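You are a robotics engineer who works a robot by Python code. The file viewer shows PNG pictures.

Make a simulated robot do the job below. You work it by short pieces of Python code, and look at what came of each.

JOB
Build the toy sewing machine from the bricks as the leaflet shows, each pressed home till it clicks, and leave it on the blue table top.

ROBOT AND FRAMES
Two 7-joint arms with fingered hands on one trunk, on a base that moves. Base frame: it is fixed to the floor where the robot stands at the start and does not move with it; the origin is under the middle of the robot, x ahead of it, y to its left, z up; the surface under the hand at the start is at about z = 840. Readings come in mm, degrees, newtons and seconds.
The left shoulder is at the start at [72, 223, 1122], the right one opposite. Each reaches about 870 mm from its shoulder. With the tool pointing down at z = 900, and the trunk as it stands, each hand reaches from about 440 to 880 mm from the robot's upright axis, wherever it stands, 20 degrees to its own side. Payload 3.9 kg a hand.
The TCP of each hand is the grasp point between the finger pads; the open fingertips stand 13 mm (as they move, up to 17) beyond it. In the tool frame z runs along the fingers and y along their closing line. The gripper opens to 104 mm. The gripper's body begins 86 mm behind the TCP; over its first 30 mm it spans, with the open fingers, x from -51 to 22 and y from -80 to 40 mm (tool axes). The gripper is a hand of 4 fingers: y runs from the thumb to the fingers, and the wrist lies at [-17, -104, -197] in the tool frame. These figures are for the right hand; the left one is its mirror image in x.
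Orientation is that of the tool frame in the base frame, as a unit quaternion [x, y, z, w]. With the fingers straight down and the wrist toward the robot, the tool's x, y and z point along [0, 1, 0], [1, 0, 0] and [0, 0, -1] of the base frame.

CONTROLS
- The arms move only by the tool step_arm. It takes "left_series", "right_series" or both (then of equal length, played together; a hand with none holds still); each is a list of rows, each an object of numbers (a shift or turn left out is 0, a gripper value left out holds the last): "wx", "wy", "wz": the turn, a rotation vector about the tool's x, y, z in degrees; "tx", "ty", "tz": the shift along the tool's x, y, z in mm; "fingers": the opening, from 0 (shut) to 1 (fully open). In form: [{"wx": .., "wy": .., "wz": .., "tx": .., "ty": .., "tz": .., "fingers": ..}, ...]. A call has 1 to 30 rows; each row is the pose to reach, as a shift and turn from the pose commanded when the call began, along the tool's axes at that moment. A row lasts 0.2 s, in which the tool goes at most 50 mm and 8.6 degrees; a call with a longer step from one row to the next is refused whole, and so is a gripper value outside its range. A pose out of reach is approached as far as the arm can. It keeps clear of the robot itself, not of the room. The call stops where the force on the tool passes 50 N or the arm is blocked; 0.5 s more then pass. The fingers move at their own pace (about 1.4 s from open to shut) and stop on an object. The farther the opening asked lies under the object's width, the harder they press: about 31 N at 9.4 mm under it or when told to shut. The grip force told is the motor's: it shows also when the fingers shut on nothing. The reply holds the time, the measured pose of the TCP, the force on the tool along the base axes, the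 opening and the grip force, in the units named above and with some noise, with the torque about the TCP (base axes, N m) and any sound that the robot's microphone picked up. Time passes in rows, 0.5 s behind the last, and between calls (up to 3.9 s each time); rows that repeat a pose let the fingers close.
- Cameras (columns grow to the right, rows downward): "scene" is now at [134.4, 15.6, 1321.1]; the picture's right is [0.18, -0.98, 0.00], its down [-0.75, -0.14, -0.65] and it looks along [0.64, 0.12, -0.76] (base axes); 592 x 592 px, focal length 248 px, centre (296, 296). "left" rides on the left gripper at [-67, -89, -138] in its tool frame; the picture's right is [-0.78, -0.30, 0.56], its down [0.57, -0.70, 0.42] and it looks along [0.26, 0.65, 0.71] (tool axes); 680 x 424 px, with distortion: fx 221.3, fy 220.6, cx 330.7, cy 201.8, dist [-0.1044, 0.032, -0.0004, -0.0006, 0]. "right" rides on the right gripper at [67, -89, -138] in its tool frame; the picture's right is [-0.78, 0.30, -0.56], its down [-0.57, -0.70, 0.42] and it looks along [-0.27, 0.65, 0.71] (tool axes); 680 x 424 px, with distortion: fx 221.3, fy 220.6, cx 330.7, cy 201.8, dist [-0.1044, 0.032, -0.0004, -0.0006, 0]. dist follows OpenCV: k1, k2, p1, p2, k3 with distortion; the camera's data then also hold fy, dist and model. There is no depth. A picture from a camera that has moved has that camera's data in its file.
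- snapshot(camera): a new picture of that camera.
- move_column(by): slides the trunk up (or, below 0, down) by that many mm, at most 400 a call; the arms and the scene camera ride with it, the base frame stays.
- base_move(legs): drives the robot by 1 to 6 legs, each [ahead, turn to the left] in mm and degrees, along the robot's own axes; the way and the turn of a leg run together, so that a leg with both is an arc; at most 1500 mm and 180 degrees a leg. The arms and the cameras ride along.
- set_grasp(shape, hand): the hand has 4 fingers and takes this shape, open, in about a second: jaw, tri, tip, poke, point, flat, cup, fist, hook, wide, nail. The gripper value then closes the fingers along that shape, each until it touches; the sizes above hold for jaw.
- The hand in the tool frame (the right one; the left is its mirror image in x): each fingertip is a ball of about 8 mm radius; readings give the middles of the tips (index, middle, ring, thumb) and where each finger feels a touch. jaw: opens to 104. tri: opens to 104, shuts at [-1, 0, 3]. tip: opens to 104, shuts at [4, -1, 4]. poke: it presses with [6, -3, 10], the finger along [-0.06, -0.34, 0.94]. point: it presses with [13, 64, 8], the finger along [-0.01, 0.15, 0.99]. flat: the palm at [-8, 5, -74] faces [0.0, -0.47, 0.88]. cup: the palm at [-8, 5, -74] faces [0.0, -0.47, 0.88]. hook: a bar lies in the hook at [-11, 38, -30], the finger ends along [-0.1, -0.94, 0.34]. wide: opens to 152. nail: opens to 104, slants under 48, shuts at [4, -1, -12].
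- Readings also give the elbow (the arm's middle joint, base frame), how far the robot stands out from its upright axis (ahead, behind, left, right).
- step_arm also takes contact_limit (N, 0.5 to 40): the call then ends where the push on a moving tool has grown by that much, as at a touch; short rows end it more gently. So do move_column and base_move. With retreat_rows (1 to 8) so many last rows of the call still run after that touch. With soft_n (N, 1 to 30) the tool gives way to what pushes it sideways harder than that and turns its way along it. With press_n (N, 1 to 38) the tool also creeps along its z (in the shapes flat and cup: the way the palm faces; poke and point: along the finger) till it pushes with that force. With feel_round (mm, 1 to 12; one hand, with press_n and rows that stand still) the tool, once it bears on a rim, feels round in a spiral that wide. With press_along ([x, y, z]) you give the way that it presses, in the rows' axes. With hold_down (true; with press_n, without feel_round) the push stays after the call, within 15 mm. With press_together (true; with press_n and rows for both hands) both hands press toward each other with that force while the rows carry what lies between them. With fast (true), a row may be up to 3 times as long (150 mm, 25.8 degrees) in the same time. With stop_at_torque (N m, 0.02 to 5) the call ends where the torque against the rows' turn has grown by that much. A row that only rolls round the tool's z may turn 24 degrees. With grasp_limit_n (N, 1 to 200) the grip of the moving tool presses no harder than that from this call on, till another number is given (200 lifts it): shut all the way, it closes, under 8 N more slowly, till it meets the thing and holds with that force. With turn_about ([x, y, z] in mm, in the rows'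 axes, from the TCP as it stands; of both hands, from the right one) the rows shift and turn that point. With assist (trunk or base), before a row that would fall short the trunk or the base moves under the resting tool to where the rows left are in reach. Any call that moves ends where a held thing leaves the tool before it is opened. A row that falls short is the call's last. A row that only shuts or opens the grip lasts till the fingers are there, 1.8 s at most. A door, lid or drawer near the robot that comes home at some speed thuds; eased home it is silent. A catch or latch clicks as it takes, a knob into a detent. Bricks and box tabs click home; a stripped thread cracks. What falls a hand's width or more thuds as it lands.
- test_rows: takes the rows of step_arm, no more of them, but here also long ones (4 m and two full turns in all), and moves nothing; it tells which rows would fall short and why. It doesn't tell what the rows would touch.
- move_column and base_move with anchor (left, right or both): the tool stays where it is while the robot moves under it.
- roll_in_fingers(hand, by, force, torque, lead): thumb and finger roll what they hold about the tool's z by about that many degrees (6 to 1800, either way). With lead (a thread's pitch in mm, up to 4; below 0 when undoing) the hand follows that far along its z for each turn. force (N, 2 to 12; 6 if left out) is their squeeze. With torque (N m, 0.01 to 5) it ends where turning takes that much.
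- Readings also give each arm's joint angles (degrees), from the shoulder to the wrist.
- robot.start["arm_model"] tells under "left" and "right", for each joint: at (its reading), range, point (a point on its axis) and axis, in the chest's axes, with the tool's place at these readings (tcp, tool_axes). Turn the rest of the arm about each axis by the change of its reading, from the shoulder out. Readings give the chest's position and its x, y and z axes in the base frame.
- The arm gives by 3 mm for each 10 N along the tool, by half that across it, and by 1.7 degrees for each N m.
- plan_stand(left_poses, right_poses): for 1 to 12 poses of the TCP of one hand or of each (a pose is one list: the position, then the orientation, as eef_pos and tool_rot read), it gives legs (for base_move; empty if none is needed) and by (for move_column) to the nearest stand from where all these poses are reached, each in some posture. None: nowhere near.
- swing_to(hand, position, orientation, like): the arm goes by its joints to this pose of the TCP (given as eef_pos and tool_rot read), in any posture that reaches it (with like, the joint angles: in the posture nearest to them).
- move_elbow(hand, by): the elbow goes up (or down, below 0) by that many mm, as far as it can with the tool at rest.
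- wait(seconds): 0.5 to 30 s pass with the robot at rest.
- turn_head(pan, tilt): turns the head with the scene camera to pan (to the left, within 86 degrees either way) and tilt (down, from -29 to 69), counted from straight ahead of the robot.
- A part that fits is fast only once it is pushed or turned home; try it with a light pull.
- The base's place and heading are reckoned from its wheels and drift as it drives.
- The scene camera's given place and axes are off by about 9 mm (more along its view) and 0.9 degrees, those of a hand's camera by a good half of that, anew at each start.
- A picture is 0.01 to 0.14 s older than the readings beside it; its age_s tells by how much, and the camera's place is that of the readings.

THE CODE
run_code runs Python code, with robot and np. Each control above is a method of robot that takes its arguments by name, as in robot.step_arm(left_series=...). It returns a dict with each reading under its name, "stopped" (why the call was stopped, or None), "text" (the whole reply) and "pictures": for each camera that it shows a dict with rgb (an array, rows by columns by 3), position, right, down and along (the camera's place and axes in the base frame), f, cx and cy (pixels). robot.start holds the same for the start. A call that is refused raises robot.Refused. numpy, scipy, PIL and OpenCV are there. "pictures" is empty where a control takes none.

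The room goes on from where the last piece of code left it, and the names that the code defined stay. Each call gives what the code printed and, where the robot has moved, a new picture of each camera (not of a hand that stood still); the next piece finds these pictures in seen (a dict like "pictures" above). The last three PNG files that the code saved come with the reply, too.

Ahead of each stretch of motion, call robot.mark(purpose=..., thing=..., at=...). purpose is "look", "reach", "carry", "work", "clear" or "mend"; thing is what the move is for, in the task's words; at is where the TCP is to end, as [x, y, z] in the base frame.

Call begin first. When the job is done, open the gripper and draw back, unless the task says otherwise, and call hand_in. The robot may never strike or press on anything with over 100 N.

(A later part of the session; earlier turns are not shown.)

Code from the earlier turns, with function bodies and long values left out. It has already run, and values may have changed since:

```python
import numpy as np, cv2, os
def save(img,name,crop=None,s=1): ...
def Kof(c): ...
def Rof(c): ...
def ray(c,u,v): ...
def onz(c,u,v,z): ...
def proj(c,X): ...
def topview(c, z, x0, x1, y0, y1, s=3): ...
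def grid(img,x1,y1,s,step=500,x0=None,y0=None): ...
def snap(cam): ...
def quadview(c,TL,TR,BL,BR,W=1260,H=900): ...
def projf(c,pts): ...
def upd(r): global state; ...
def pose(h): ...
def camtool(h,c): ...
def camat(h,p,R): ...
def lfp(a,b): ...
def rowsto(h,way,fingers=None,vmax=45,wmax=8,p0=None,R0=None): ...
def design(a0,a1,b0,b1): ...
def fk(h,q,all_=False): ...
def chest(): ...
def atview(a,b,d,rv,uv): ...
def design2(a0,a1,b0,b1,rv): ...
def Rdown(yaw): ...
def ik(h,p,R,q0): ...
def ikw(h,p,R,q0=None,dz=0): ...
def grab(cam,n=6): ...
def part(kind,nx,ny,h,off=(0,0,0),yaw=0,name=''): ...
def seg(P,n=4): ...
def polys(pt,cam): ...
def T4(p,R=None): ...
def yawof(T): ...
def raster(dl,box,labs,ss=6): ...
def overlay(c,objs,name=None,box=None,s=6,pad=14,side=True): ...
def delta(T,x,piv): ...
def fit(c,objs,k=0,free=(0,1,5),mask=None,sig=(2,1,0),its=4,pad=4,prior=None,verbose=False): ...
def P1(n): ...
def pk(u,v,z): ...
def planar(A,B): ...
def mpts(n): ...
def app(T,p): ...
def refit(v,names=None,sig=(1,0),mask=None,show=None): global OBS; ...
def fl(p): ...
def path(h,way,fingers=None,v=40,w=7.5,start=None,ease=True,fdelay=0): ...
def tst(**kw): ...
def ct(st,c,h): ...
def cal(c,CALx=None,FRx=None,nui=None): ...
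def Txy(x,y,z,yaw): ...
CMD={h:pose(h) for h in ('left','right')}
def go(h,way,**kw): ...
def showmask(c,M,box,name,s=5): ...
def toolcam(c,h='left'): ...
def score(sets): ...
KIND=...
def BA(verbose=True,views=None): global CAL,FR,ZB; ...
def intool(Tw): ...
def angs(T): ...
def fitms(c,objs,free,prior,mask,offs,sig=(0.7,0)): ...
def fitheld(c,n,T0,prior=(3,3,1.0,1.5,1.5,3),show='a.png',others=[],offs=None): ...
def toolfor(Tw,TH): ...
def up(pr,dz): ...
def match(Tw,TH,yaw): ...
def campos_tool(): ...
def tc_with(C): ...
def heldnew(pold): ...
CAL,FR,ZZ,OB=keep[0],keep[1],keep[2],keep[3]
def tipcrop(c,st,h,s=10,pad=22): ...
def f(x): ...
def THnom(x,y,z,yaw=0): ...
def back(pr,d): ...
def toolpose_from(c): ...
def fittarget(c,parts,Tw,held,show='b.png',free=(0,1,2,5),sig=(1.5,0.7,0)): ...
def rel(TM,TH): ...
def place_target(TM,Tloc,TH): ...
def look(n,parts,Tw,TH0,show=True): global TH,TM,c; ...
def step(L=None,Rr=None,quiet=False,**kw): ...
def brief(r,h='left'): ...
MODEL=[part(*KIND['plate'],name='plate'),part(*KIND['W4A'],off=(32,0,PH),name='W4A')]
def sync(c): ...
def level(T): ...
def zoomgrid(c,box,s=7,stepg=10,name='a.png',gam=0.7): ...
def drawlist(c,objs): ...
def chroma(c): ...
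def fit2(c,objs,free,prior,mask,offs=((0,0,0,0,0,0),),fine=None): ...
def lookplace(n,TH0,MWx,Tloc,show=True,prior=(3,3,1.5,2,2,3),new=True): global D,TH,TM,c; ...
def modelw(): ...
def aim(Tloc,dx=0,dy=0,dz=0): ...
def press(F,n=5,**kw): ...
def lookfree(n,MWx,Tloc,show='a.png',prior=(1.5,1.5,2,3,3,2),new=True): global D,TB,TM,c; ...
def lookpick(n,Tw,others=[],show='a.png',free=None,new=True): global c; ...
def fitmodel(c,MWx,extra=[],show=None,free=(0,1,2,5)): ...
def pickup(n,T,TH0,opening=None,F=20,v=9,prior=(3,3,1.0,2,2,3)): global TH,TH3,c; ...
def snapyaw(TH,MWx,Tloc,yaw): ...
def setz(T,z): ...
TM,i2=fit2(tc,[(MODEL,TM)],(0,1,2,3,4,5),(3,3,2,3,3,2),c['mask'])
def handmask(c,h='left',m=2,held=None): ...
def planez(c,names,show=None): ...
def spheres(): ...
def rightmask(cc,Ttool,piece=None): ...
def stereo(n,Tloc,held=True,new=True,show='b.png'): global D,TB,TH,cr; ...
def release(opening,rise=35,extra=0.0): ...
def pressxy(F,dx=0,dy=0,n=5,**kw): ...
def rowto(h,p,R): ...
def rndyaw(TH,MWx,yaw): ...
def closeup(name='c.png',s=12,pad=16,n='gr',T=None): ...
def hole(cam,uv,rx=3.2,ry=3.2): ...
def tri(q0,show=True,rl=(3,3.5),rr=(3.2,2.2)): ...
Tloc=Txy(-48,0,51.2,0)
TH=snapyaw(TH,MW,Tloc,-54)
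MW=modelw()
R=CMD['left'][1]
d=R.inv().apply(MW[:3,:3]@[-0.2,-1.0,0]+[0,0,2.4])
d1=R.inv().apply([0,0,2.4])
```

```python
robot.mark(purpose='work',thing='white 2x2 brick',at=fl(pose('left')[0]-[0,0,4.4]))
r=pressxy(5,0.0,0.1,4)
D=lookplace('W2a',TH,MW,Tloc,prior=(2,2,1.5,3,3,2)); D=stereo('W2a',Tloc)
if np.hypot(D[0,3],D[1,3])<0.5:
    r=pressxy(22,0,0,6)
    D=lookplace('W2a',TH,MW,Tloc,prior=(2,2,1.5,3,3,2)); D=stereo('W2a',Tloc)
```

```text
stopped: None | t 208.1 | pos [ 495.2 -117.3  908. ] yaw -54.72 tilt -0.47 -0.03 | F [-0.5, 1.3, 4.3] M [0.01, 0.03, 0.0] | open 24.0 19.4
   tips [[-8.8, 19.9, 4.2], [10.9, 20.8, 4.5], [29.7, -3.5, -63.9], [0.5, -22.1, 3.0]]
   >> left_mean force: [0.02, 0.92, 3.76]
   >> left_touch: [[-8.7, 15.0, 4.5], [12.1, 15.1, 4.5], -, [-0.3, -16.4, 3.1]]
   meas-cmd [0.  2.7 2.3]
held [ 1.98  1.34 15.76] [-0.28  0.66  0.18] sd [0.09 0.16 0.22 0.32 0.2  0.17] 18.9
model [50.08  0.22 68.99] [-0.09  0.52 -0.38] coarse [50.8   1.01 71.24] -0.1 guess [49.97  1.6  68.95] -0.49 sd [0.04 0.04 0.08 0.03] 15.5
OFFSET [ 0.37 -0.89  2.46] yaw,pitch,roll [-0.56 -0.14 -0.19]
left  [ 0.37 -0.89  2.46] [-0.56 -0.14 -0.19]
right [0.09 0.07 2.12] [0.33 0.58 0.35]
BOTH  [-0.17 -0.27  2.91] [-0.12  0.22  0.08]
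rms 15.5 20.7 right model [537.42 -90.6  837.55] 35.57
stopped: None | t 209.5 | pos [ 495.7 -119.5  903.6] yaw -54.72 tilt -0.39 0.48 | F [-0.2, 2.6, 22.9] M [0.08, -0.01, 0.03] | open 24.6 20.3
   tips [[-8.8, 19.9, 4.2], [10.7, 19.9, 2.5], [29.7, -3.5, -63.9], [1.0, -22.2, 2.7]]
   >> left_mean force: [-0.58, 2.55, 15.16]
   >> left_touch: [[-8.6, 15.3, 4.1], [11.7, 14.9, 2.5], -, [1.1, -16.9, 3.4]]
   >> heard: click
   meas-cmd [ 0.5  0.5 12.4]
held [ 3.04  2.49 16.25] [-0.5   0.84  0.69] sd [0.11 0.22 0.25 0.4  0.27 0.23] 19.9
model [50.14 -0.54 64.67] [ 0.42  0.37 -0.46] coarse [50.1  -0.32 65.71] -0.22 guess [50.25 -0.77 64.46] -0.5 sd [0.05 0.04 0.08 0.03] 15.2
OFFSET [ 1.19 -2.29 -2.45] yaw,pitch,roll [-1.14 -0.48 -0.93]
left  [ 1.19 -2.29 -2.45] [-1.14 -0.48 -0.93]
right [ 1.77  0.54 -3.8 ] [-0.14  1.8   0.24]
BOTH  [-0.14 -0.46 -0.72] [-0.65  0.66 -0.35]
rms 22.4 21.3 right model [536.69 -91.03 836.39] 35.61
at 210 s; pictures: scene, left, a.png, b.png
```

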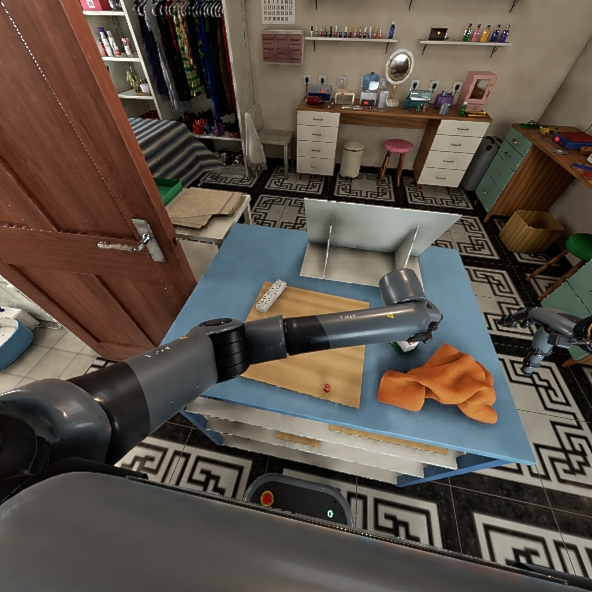

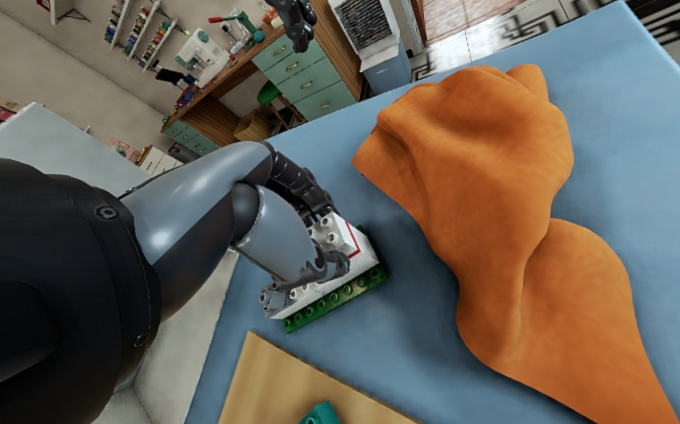

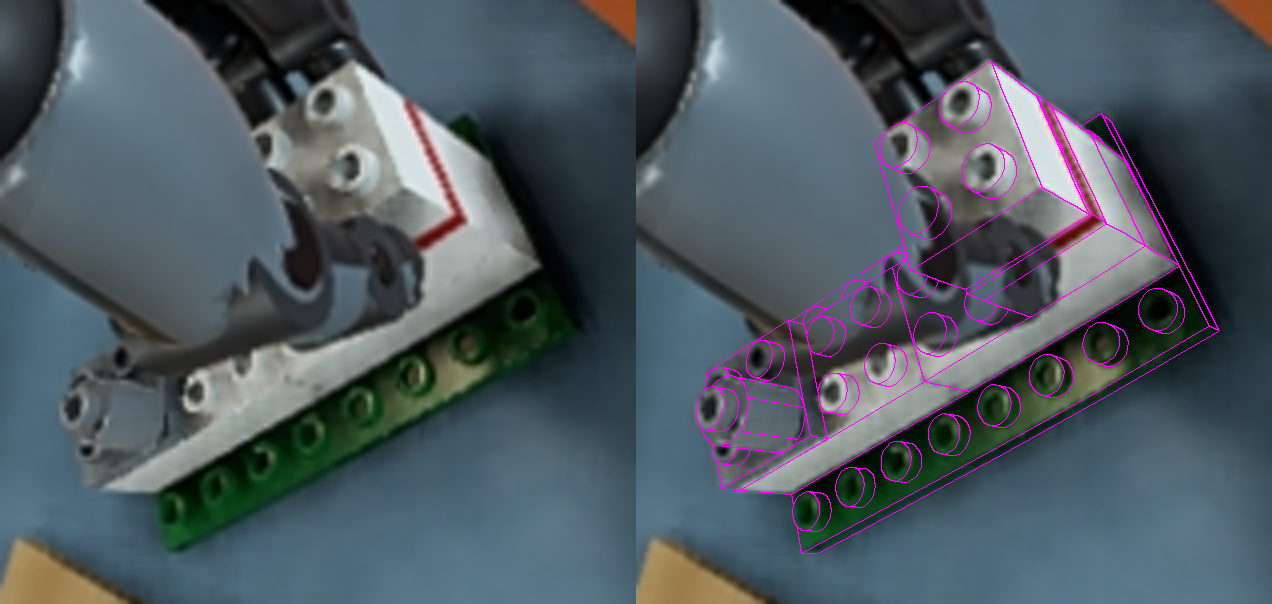

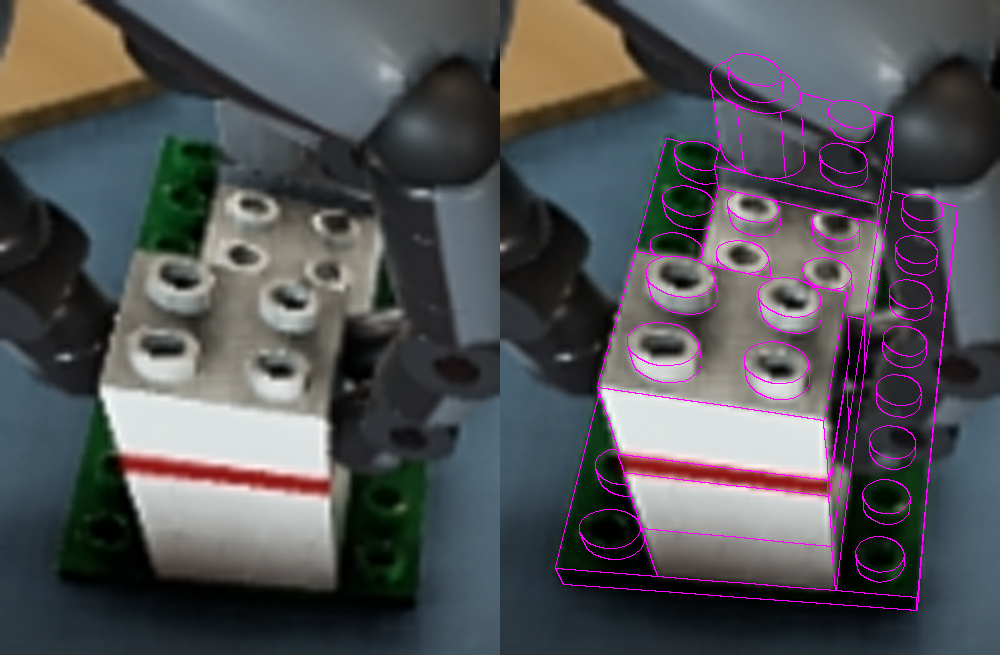

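```python
MW=level(T4(*pose('left'))@TM);MW[2,3]=838.4;print(MW[:3,3],yawof(MW))
MODEL.append(part(*KIND['W2a'],off=(-48,0,51.2),name='W2a'))
robot.mark(purpose='clear',thing='white 2x2 brick',at=fl(pose('left')[0]+[0,0,40]))
r=step(release(46/104,40,extra=0.5))
TH0=THnom(4.3,1.4,16.0,0.0)
Tw=match(OB['teal'],TH0,-37);g=toolfor(Tw,TH0);print(g[0],g[1].apply([0,1,0]))
robot.mark(purpose='reach',thing='teal 2x2 brick',at=fl(g[0]))
CMD['left']=pose('left')
r=step(go('left',[(np.array([492,-50,943.]),Rdown(-47)),up(g,50),up(g,29)],v=38))
T=lookpick('teal',Tw)
```

```text
[536.3 -90.8 838.4] 35.73612972965906
stopped: None | t 212.2 | pos [ 495.6 -117.1  942.5] yaw -54.62 tilt -0.65 -0.21 | F [-0.7, 1.1, 0.8] M [0.01, 0.0, -0.02] | open 45.7 0.1
   tips [[-10.3, 30.2, 3.9], [11.3, 30.6, 3.7], [30.4, -6.3, -53.8], [-0.2, -31.9, 3.0]]
   meas-cmd [ 0.4  2.9 -1.6]
[495.2  23.3 861.4] [ 0.8 -0.6  0. ]
stopped: None | t 213.8 | pos [491.2  19.9 891.1] yaw -37.18 tilt 0.21 0.10 | F [-0.9, 0.0, 0.6] M [0.05, -0.02, -0.01] | open 45.7 0.1
   tips [[-10.3, 30.2, 3.9], [11.3, 30.6, 3.7], [30.4, -6.3, -53.8], [-0.2, -31.9, 3.0]]
   meas-cmd [-4.  -3.4  0.7]
pick teal [ 9.98 -0.14 46.41] [ 0.09 -0.14 -0.52] vs [ 9.35  2.03 45.78] [ 0.09 -0.14 -0.08] sd [0.1  0.14 0.21 0.21] 8.0
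at 214 s; pictures: scene, left, a.png
```

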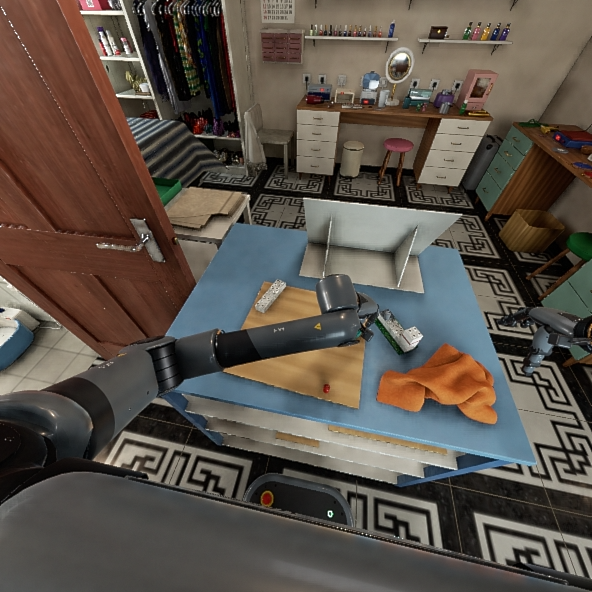

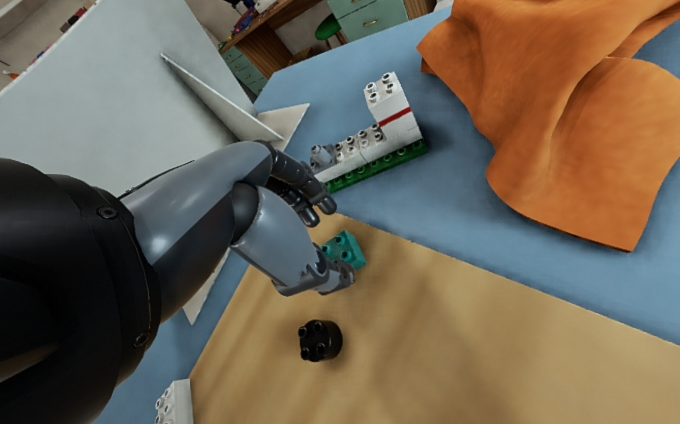

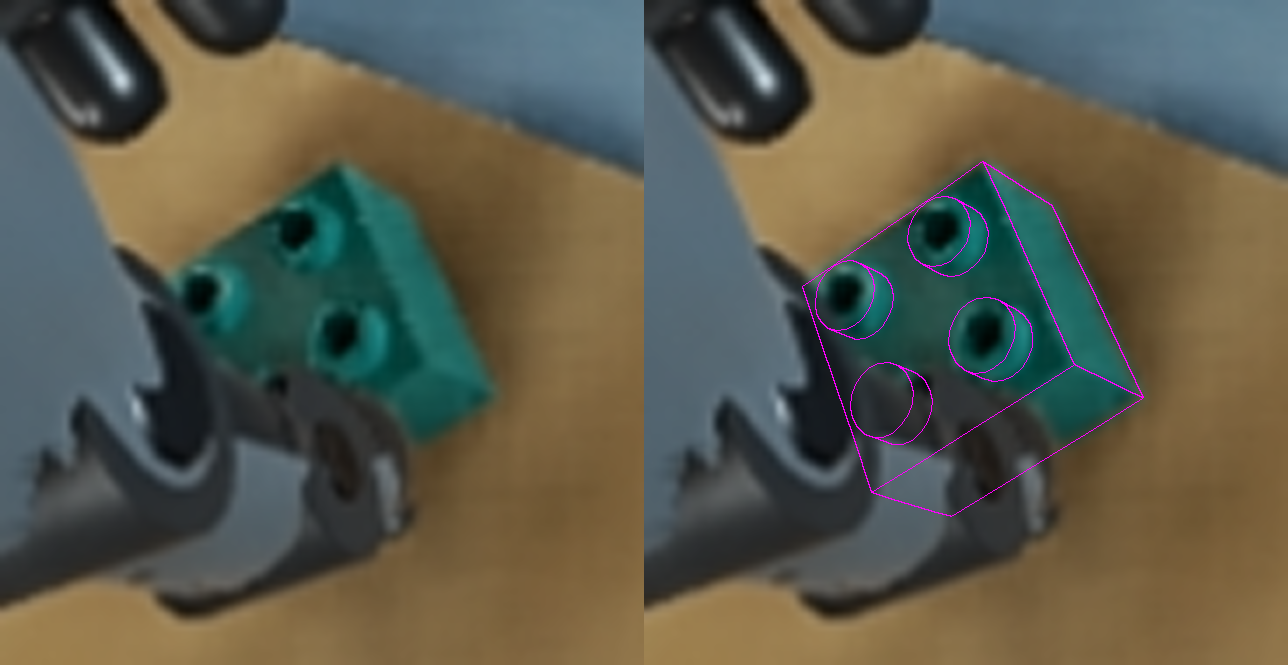

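```python
Tb=lookpick('black',OB['black'],show='b.png',new=False);OB['black']=level(T4(*CMD['left'])@Tb);print(OB['black'][:3,3],yawof(OB['black']))
TH0=THnom(3.8,1.4,16.0,0.0)
r=pickup('teal',T,TH0,F=22)
```

```text
pick black [ 58.41 -57.56  48.68] [-0.05 -0.19 97.36] vs [ 56.08 -55.62  45.8 ] [-0.05 -0.18 96.62] sd [0.07 0.03 0.09 0.24] 9.1
[481.1 101.  842.5] -44.555126063014214
stopped: None | t 215.8 | pos [494.8  27.3 861.7] yaw -36.77 tilt -0.36 -0.31 | F [0.0, -0.2, 2.2] M [0.03, 0.05, -0.01] | open 34.1 0.1
   tips [[-8.7, 23.6, 4.4], [10.7, 24.5, 3.9], [30.4, -6.3, -53.8], [0.0, -26.9, 2.6]]
   >> left_mean force: [-0.05, 0.12, 1.83]
   >> left_touch: [-, -, -, [-4.5, -31.2, 12.9]]
   meas-cmd [0.6 1.8 1. ]
held3 teal [ 3.12  0.46 16.  ] [ 0.    0.   -0.08] 7.4
held6 teal [ 3.4   1.16 16.63] [-0.95 -0.2   0.15] sd [0.1  0.17 0.24 0.34 0.22 0.19] 7.4
at 216 s; pictures: scene, left, b.png, a.png
```

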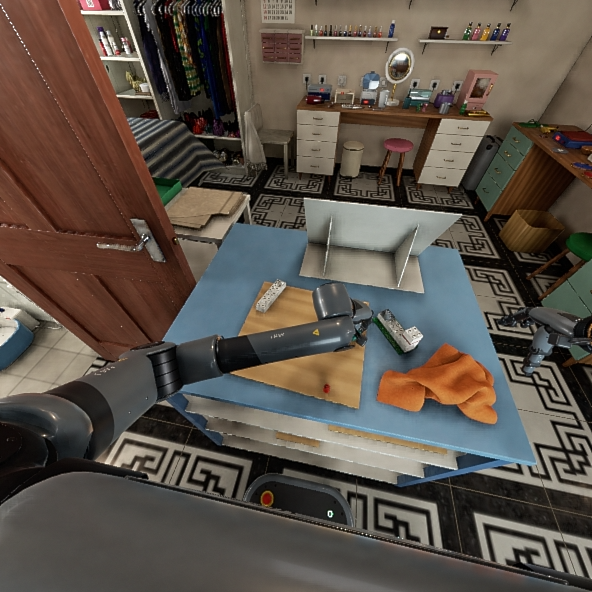

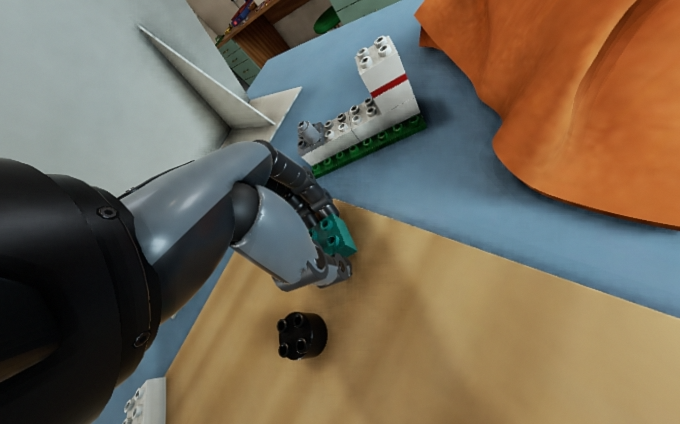

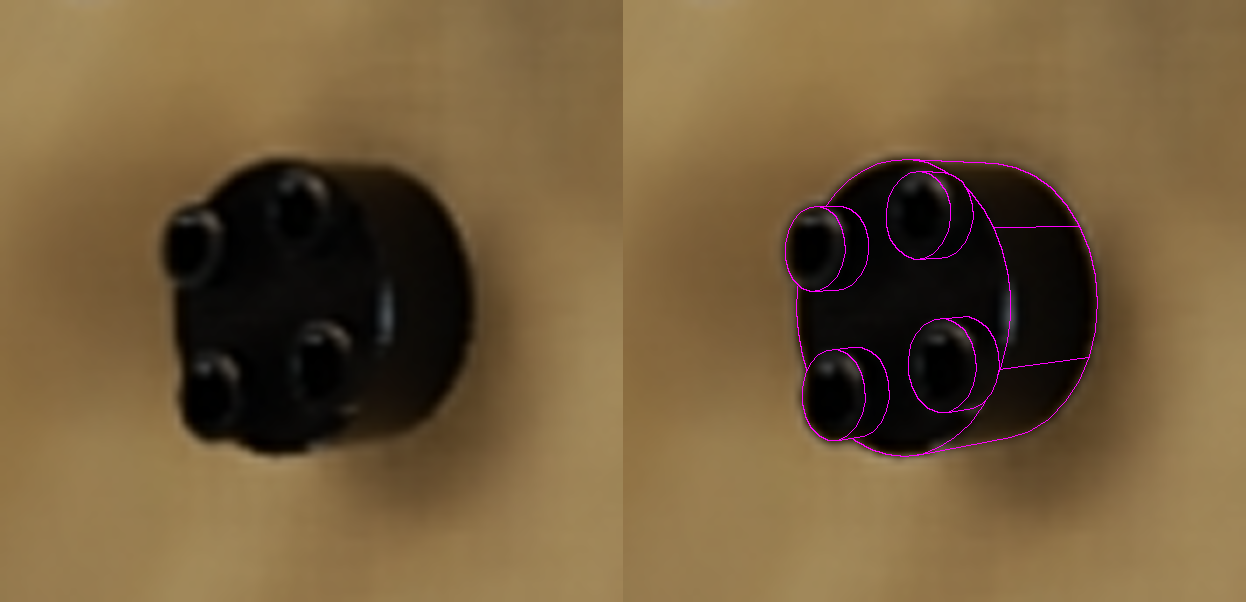

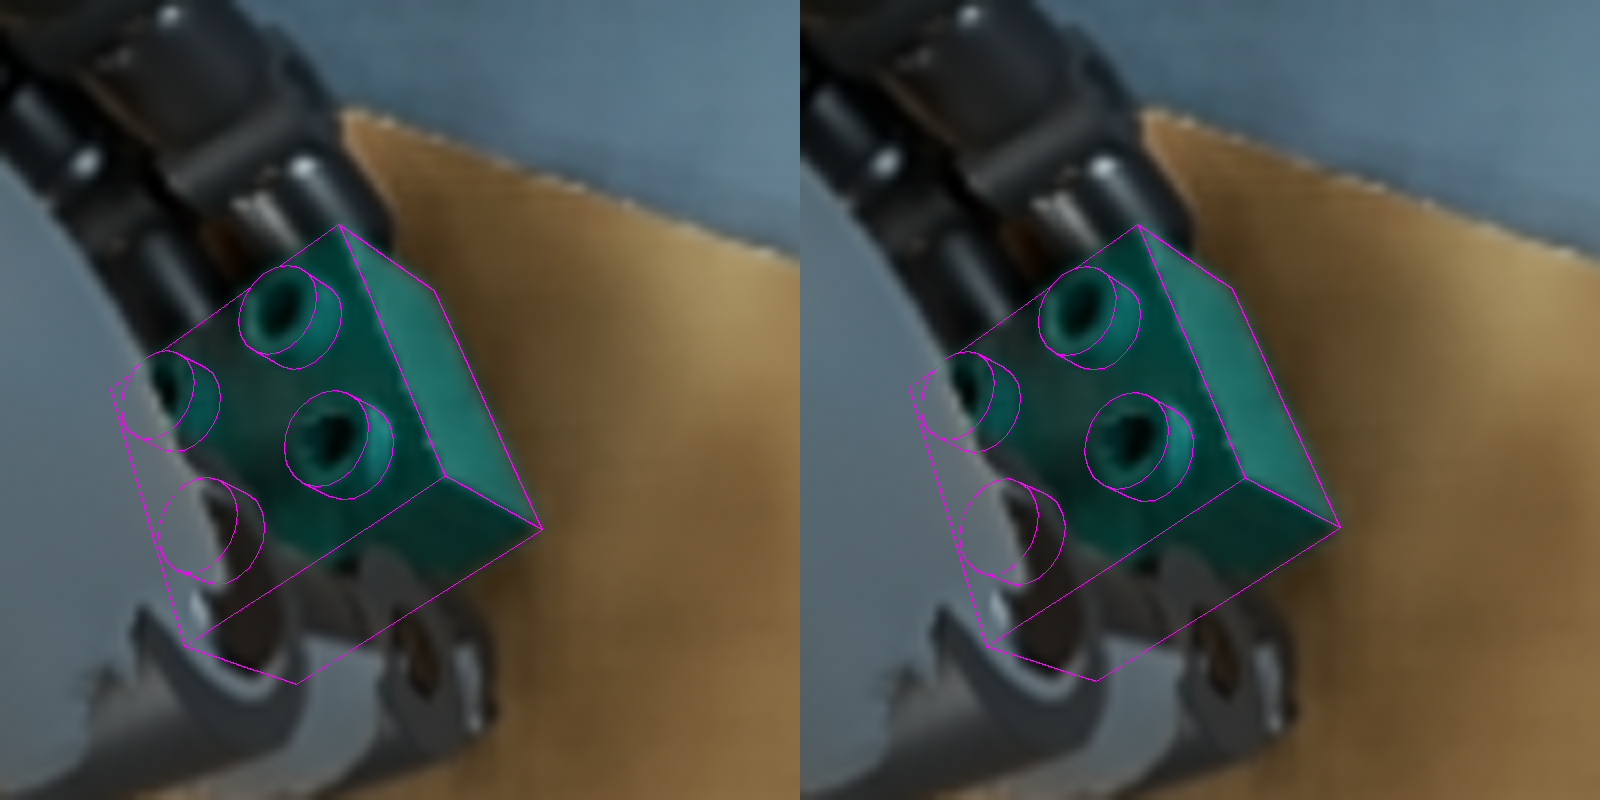

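```python
robot.mark(purpose='mend',thing='teal 2x2 brick',at=fl(pose('left')[0]+[0,0,0.5]))
r=step([dict(tz=-1.6,fingers=0.0)]*4,grasp_limit_n=22)
c=grab('left');c['mask']=handmask(c,held=(P1('teal'),TH));TH3,TH=fitheld(c,'teal',TH,prior=(3,3,1,2,2,3))
```

```text
stopped: None | t 217.0 | pos [496.1  26.9 861.5] yaw -36.77 tilt -0.31 -0.15 | F [-0.7, -0.1, -0.2] M [-0.04, -0.03, -0.01] | open 24.1 21.8
   tips [[-8.7, 20.7, 3.4], [11.0, 19.4, 3.3], [29.7, -7.4, -61.2], [0.1, -21.9, 3.3]]
   >> left_mean force: [-0.34, 0.2, -0.13]
   >> left_touch: [[-9.6, 14.4, 3.6], [11.3, 14.7, 3.2], -, [0.2, -17.3, 2.6]]
   meas-cmd [ 1.9  1.4 -0.8]
held3 teal [ 3.63  2.42 16.63] [-0.95 -0.2  -0.31] 7.1
held6 teal [ 3.55  2.14 16.52] [-0.5  -0.2  -0.41] sd [0.07 0.17 0.21 0.4  0.25 0.23] 7.1
at 217 s; pictures: scene, left, a.png
```

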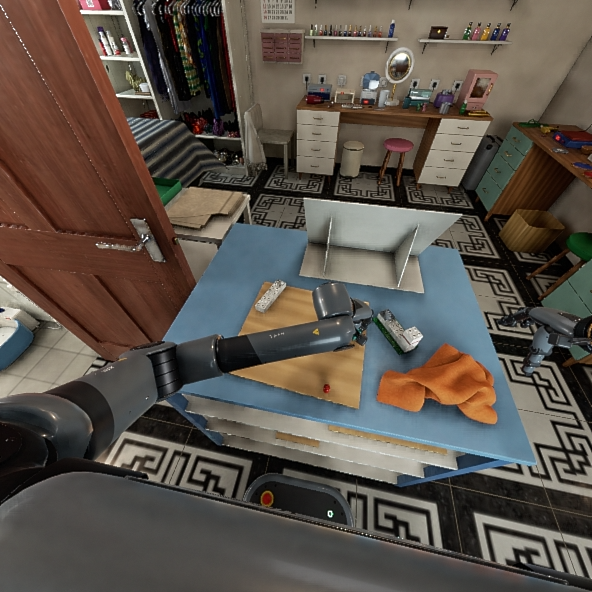

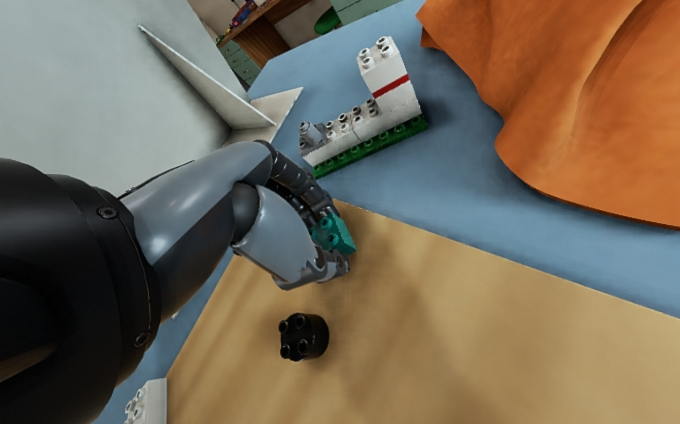

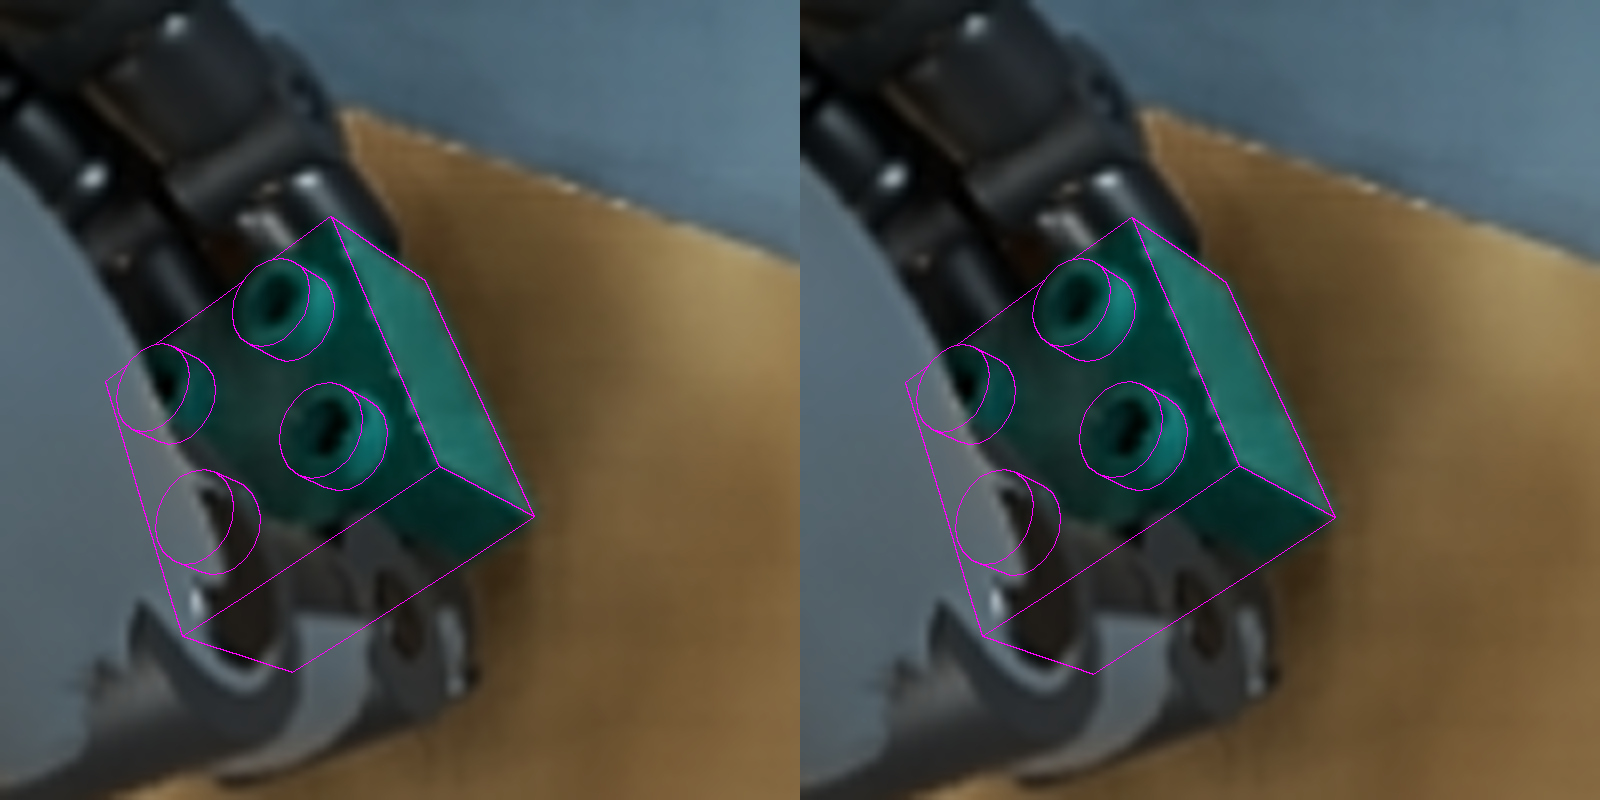

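```python
Tloc=Txy(48,0,51.2,0)
TH=TH.copy();TH[:3,3]-=np.array([0.7,1.0,1.5]);TH=snapyaw(TH,MW,Tloc,-54)
g=toolfor(MW@Tloc,TH);print(g[0])
robot.mark(purpose='carry',thing='teal 2x2 brick',at=fl(g[0]))
sync(c);p0,R0=CMD['left']
r=step(go('left',[(p0+[0,0,16],R0),(p0+[12,-14,56],Rdown(-42)),(g[0]+[-22,26,26],g[1]),up(g,20),up(g,10)],v=30))
D=lookplace('teal',TH,MW,Tloc,prior=(2,2,1.5,3,3,2)); D=stereo('teal',Tloc)
```

```text
[572.3 -63.6 904.6]
stopped: None | t 218.9 | pos [573.5 -61.7 915.7] yaw -54.25 tilt 0.25 -0.76 | F [-0.4, -0.6, -0.2] M [0.0, -0.01, -0.02] | open 24.1 22.1
   tips [[-8.7, 20.7, 3.4], [11.0, 19.4, 3.3], [30.1, -5.5, -63.6], [0.1, -21.9, 3.3]]
   >> left_touch: [[-8.5, 15.4, 3.8], [10.7, 15.2, 3.9], -, [-0.2, -16.1, 2.9]]
   meas-cmd [1.2 1.9 1.1]
held [ 3.53  1.9  15.87] [-1.08  0.58 -0.22] sd [0.1  0.17 0.25 0.44 0.24 0.2 ] 11.2
model [-48.03   2.48  77.64] [-0.8  -0.24 -0.04] coarse [-48.37   2.56  77.8 ] -0.3 guess [-47.08   2.8   76.97] -0.08 sd [0.01 0.02 0.04 0.02] 15.5
OFFSET [ 3.29 -0.32 10.79] yaw,pitch,roll [ 0.17 -0.82 -0.28]
left  [ 3.29 -0.32 10.79] [ 0.17 -0.82 -0.28]
right [ 6.09  1.82 10.02] [ 0.43 -0.15  0.87]
BOTH  [ 2.63  1.02 12.43] [ 0.3  -0.49  0.29]
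rms 14.0 11.9 right model [537.5  -89.99 837.23] 35.54
at 219 s; pictures: scene, left, a.png, b.png
```

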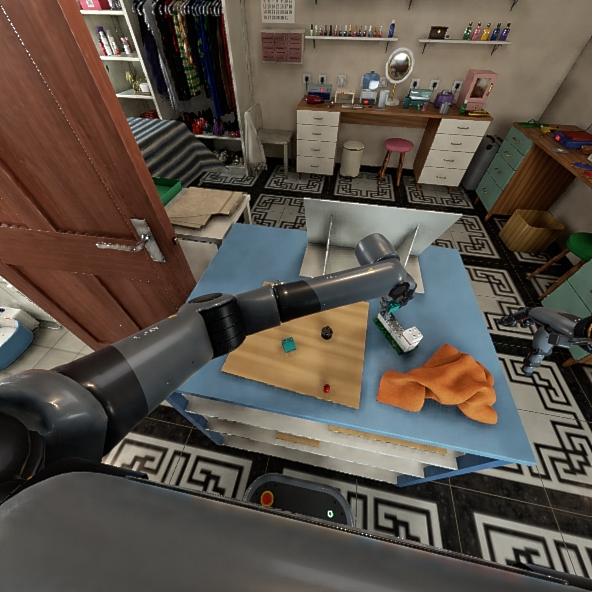

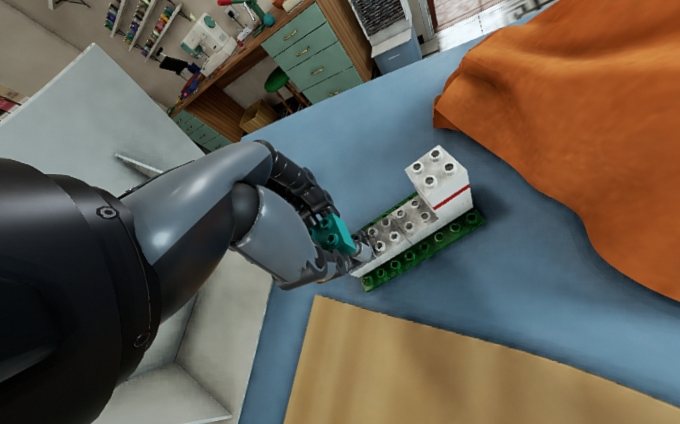

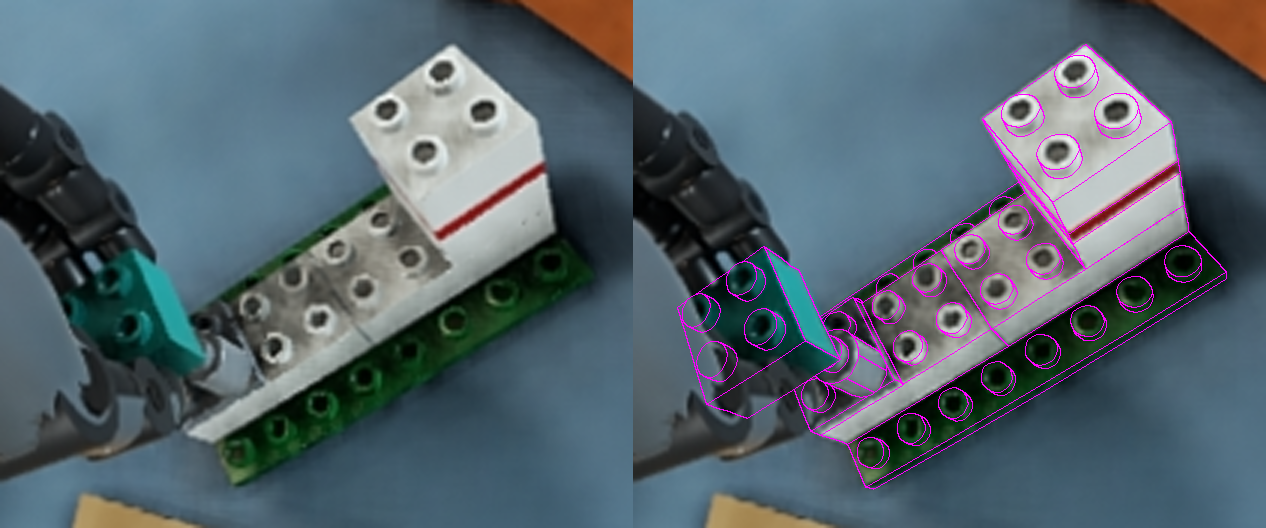

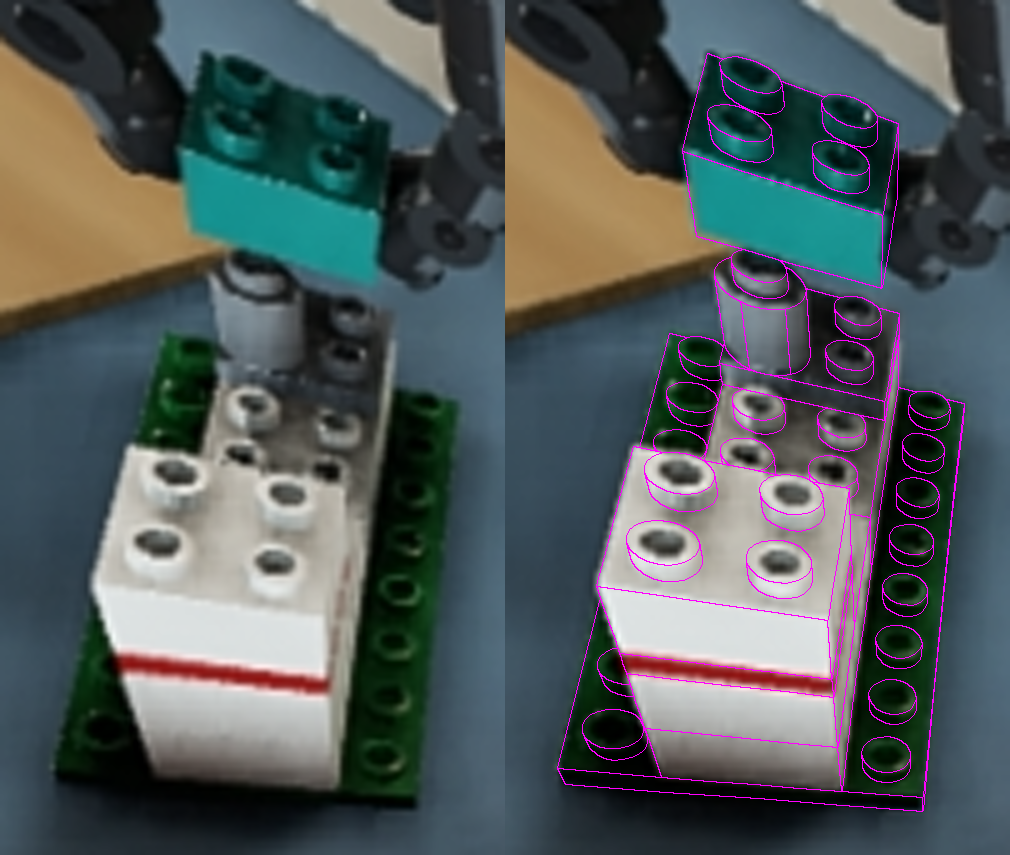

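```python
MW=modelw();print(MW[:3,3],yawof(MW))
g=aim(Tloc,0.1,-0.1,5.6)
r=step(go('left',[g],v=3.5,w=2.5))
D=lookplace('teal',TH,MW,Tloc,prior=(2,2,1.5,3,3,2)); D=stereo('teal',Tloc)
print('cell over needle',np.round(app(D,[-8,8,0])[0]-[-8,8,0],2))
```

```text
[535.3 -91.1 837.7] 35.700453249410096
stopped: None | t 219.8 | pos [572.1 -64.  908.2] yaw -54.83 tilt 0.07 -0.22 | F [0.4, 0.6, -0.4] M [-0.01, -0.01, 0.03] | open 24.1 22.1
   tips [[-8.7, 20.7, 3.4], [11.0, 19.4, 3.3], [30.1, -5.5, -63.6], [0.1, -21.9, 3.3]]
   >> left_touch: [[-8.6, 15.6, 4.8], [9.6, 15.2, 4.4], -, [-0.2, -16.8, 3.4]]
   meas-cmd [ 0.2  0.4 -0.6]
held [ 3.98  2.95 17.07] [-1.41  0.5  -0.01] sd [0.09 0.14 0.22 0.38 0.23 0.23] 11.6
model [-44.8    1.22  70.63] [-0.23 -0.06 -0.58] coarse [-45.07   1.42  70.97] -0.77 guess [-44.96   1.09  70.27] -0.57 sd [0.02 0.03 0.05 0.02] 14.9
OFFSET [ 0.7  -2.43  2.4 ] yaw,pitch,roll [-0.56 -0.56 -1.18]
left  [ 0.7  -2.43  2.4 ] [-0.56 -0.56 -1.18]
right [3.91 0.99 2.02] [-0.5  -0.32 -0.12]
BOTH  [-0.49 -0.06  5.25] [-0.53 -0.44 -0.65]
rms 13.0 11.9 right model [537.29 -90.08 837.42] 35.48
cell over needle [-0.4  0.   5.1]
at 220 s; pictures: scene, left, a.png, b.png
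```

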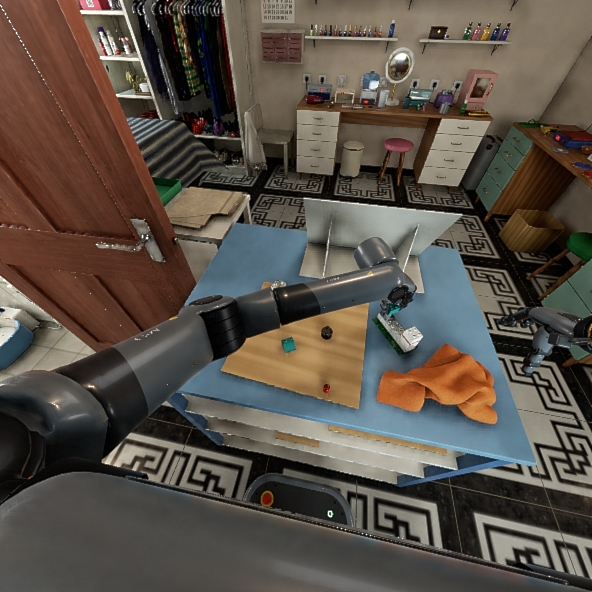

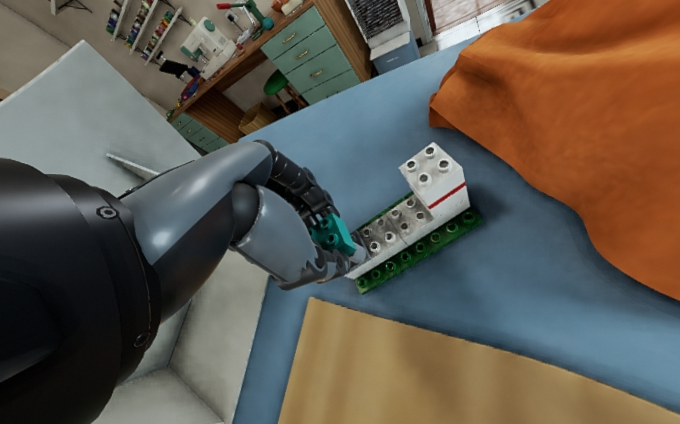

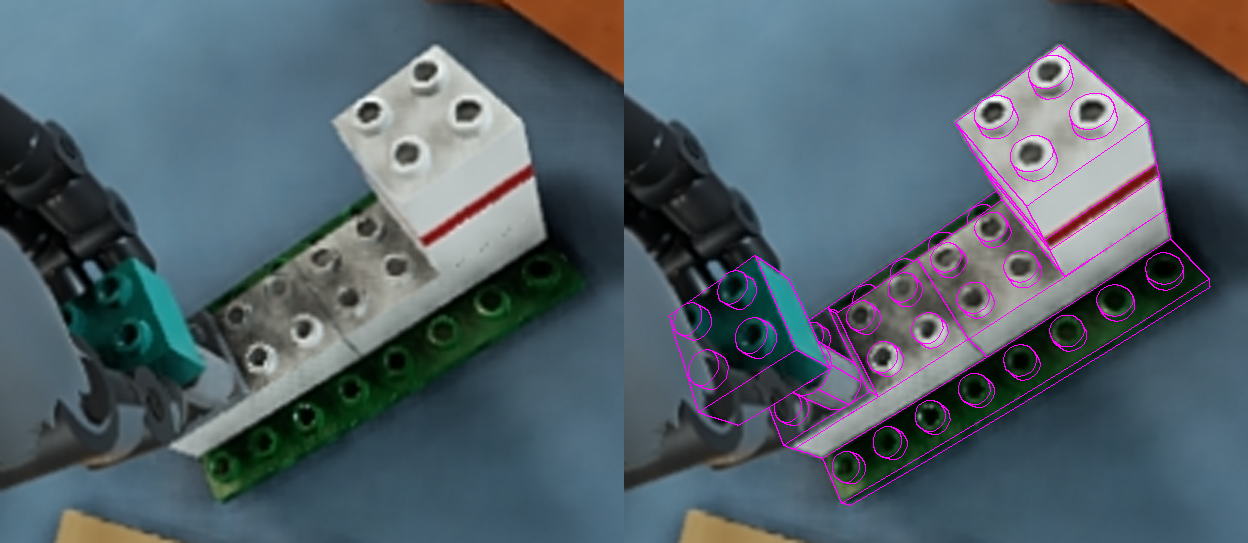

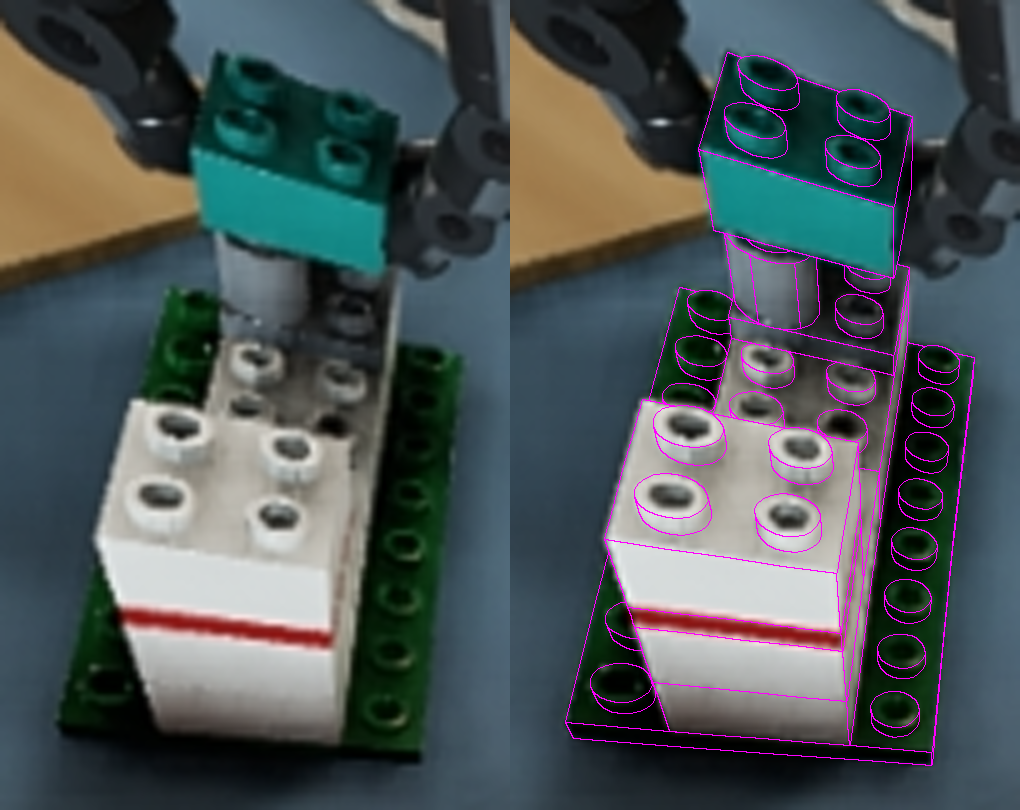

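```python
def pressxy(F,dx=0,dy=0,n=5,dyaw=0,**kw):
    R=CMD['left'][1];v=R.inv().apply([0,0,-1.]);d=R.inv().apply(MW[:3,:3]@[dx,dy,0]);w=R.inv().apply([0,0,dyaw])
    return step([dict(tx=float(d[0]),ty=float(d[1]),tz=float(d[2]),wx=float(w[0]),wy=float(w[1]),wz=float(w[2]))]*n,press_n=F,press_along=[float(x) for x in v],**kw)
robot.mark(purpose='work',thing='teal 2x2 brick',at=fl(pose('left')[0]-[0,0,5.2]))
THg=TH.copy()
r=pressxy(3,0.4,-0.1,4,dyaw=0.3)
D=lookplace('teal',TH,MW,Tloc,prior=(2,2,1.5,3,3,2)); D=stereo('teal',Tloc)
print('cell over needle',np.round(app(D,[-8,8,0])[0]-[-8,8,0],2))
```

```text
stopped: None | t 220.8 | pos [571.4 -64.1 906.4] yaw -54.25 tilt 0.11 -0.33 | F [1.1, 0.0, 2.0] M [0.04, 0.02, -0.03] | open 24.1 21.7
   tips [[-8.7, 20.7, 3.4], [11.0, 19.4, 3.3], [30.1, -5.5, -63.6], [0.1, -21.9, 3.3]]
   >> left_mean force: [0.1, 0.25, 1.49]
   >> left_touch: [[-9.4, 15.0, 3.4], [10.8, 15.3, 3.1], -, [-0.2, -17.1, 3.3]]
   meas-cmd [-0.5  0.3  1.1]
held [ 3.55  2.13 16.03] [-0.63 -0.34  0.1 ] sd [0.1  0.19 0.26 0.45 0.28 0.23] 11.2
model [-45.94   0.43  67.73] [-0.31 -0.13 -0.17] coarse [-46.13   0.45  67.66] -0.3 guess [-45.21   0.78  68.18] -0.01 sd [0.01 0.02 0.04 0.02] 14.6
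OFFSET [ 1.37 -2.12  0.6 ] yaw,pitch,roll [-0.26  0.21 -0.32]
left  [ 1.37 -2.12  0.6 ] [-0.26  0.21 -0.32]
right [ 1.97 -0.07  1.38] [-0.25  1.28 -0.27]
BOTH  [ 0.27 -0.5   2.73] [-0.26  0.75 -0.29]
rms 13.1 11.8 right model [536.93 -90.28 837.65] 35.6
cell over needle [ 0.3 -0.5  2.8]
at 221 s; pictures: scene, a.png, b.png
```

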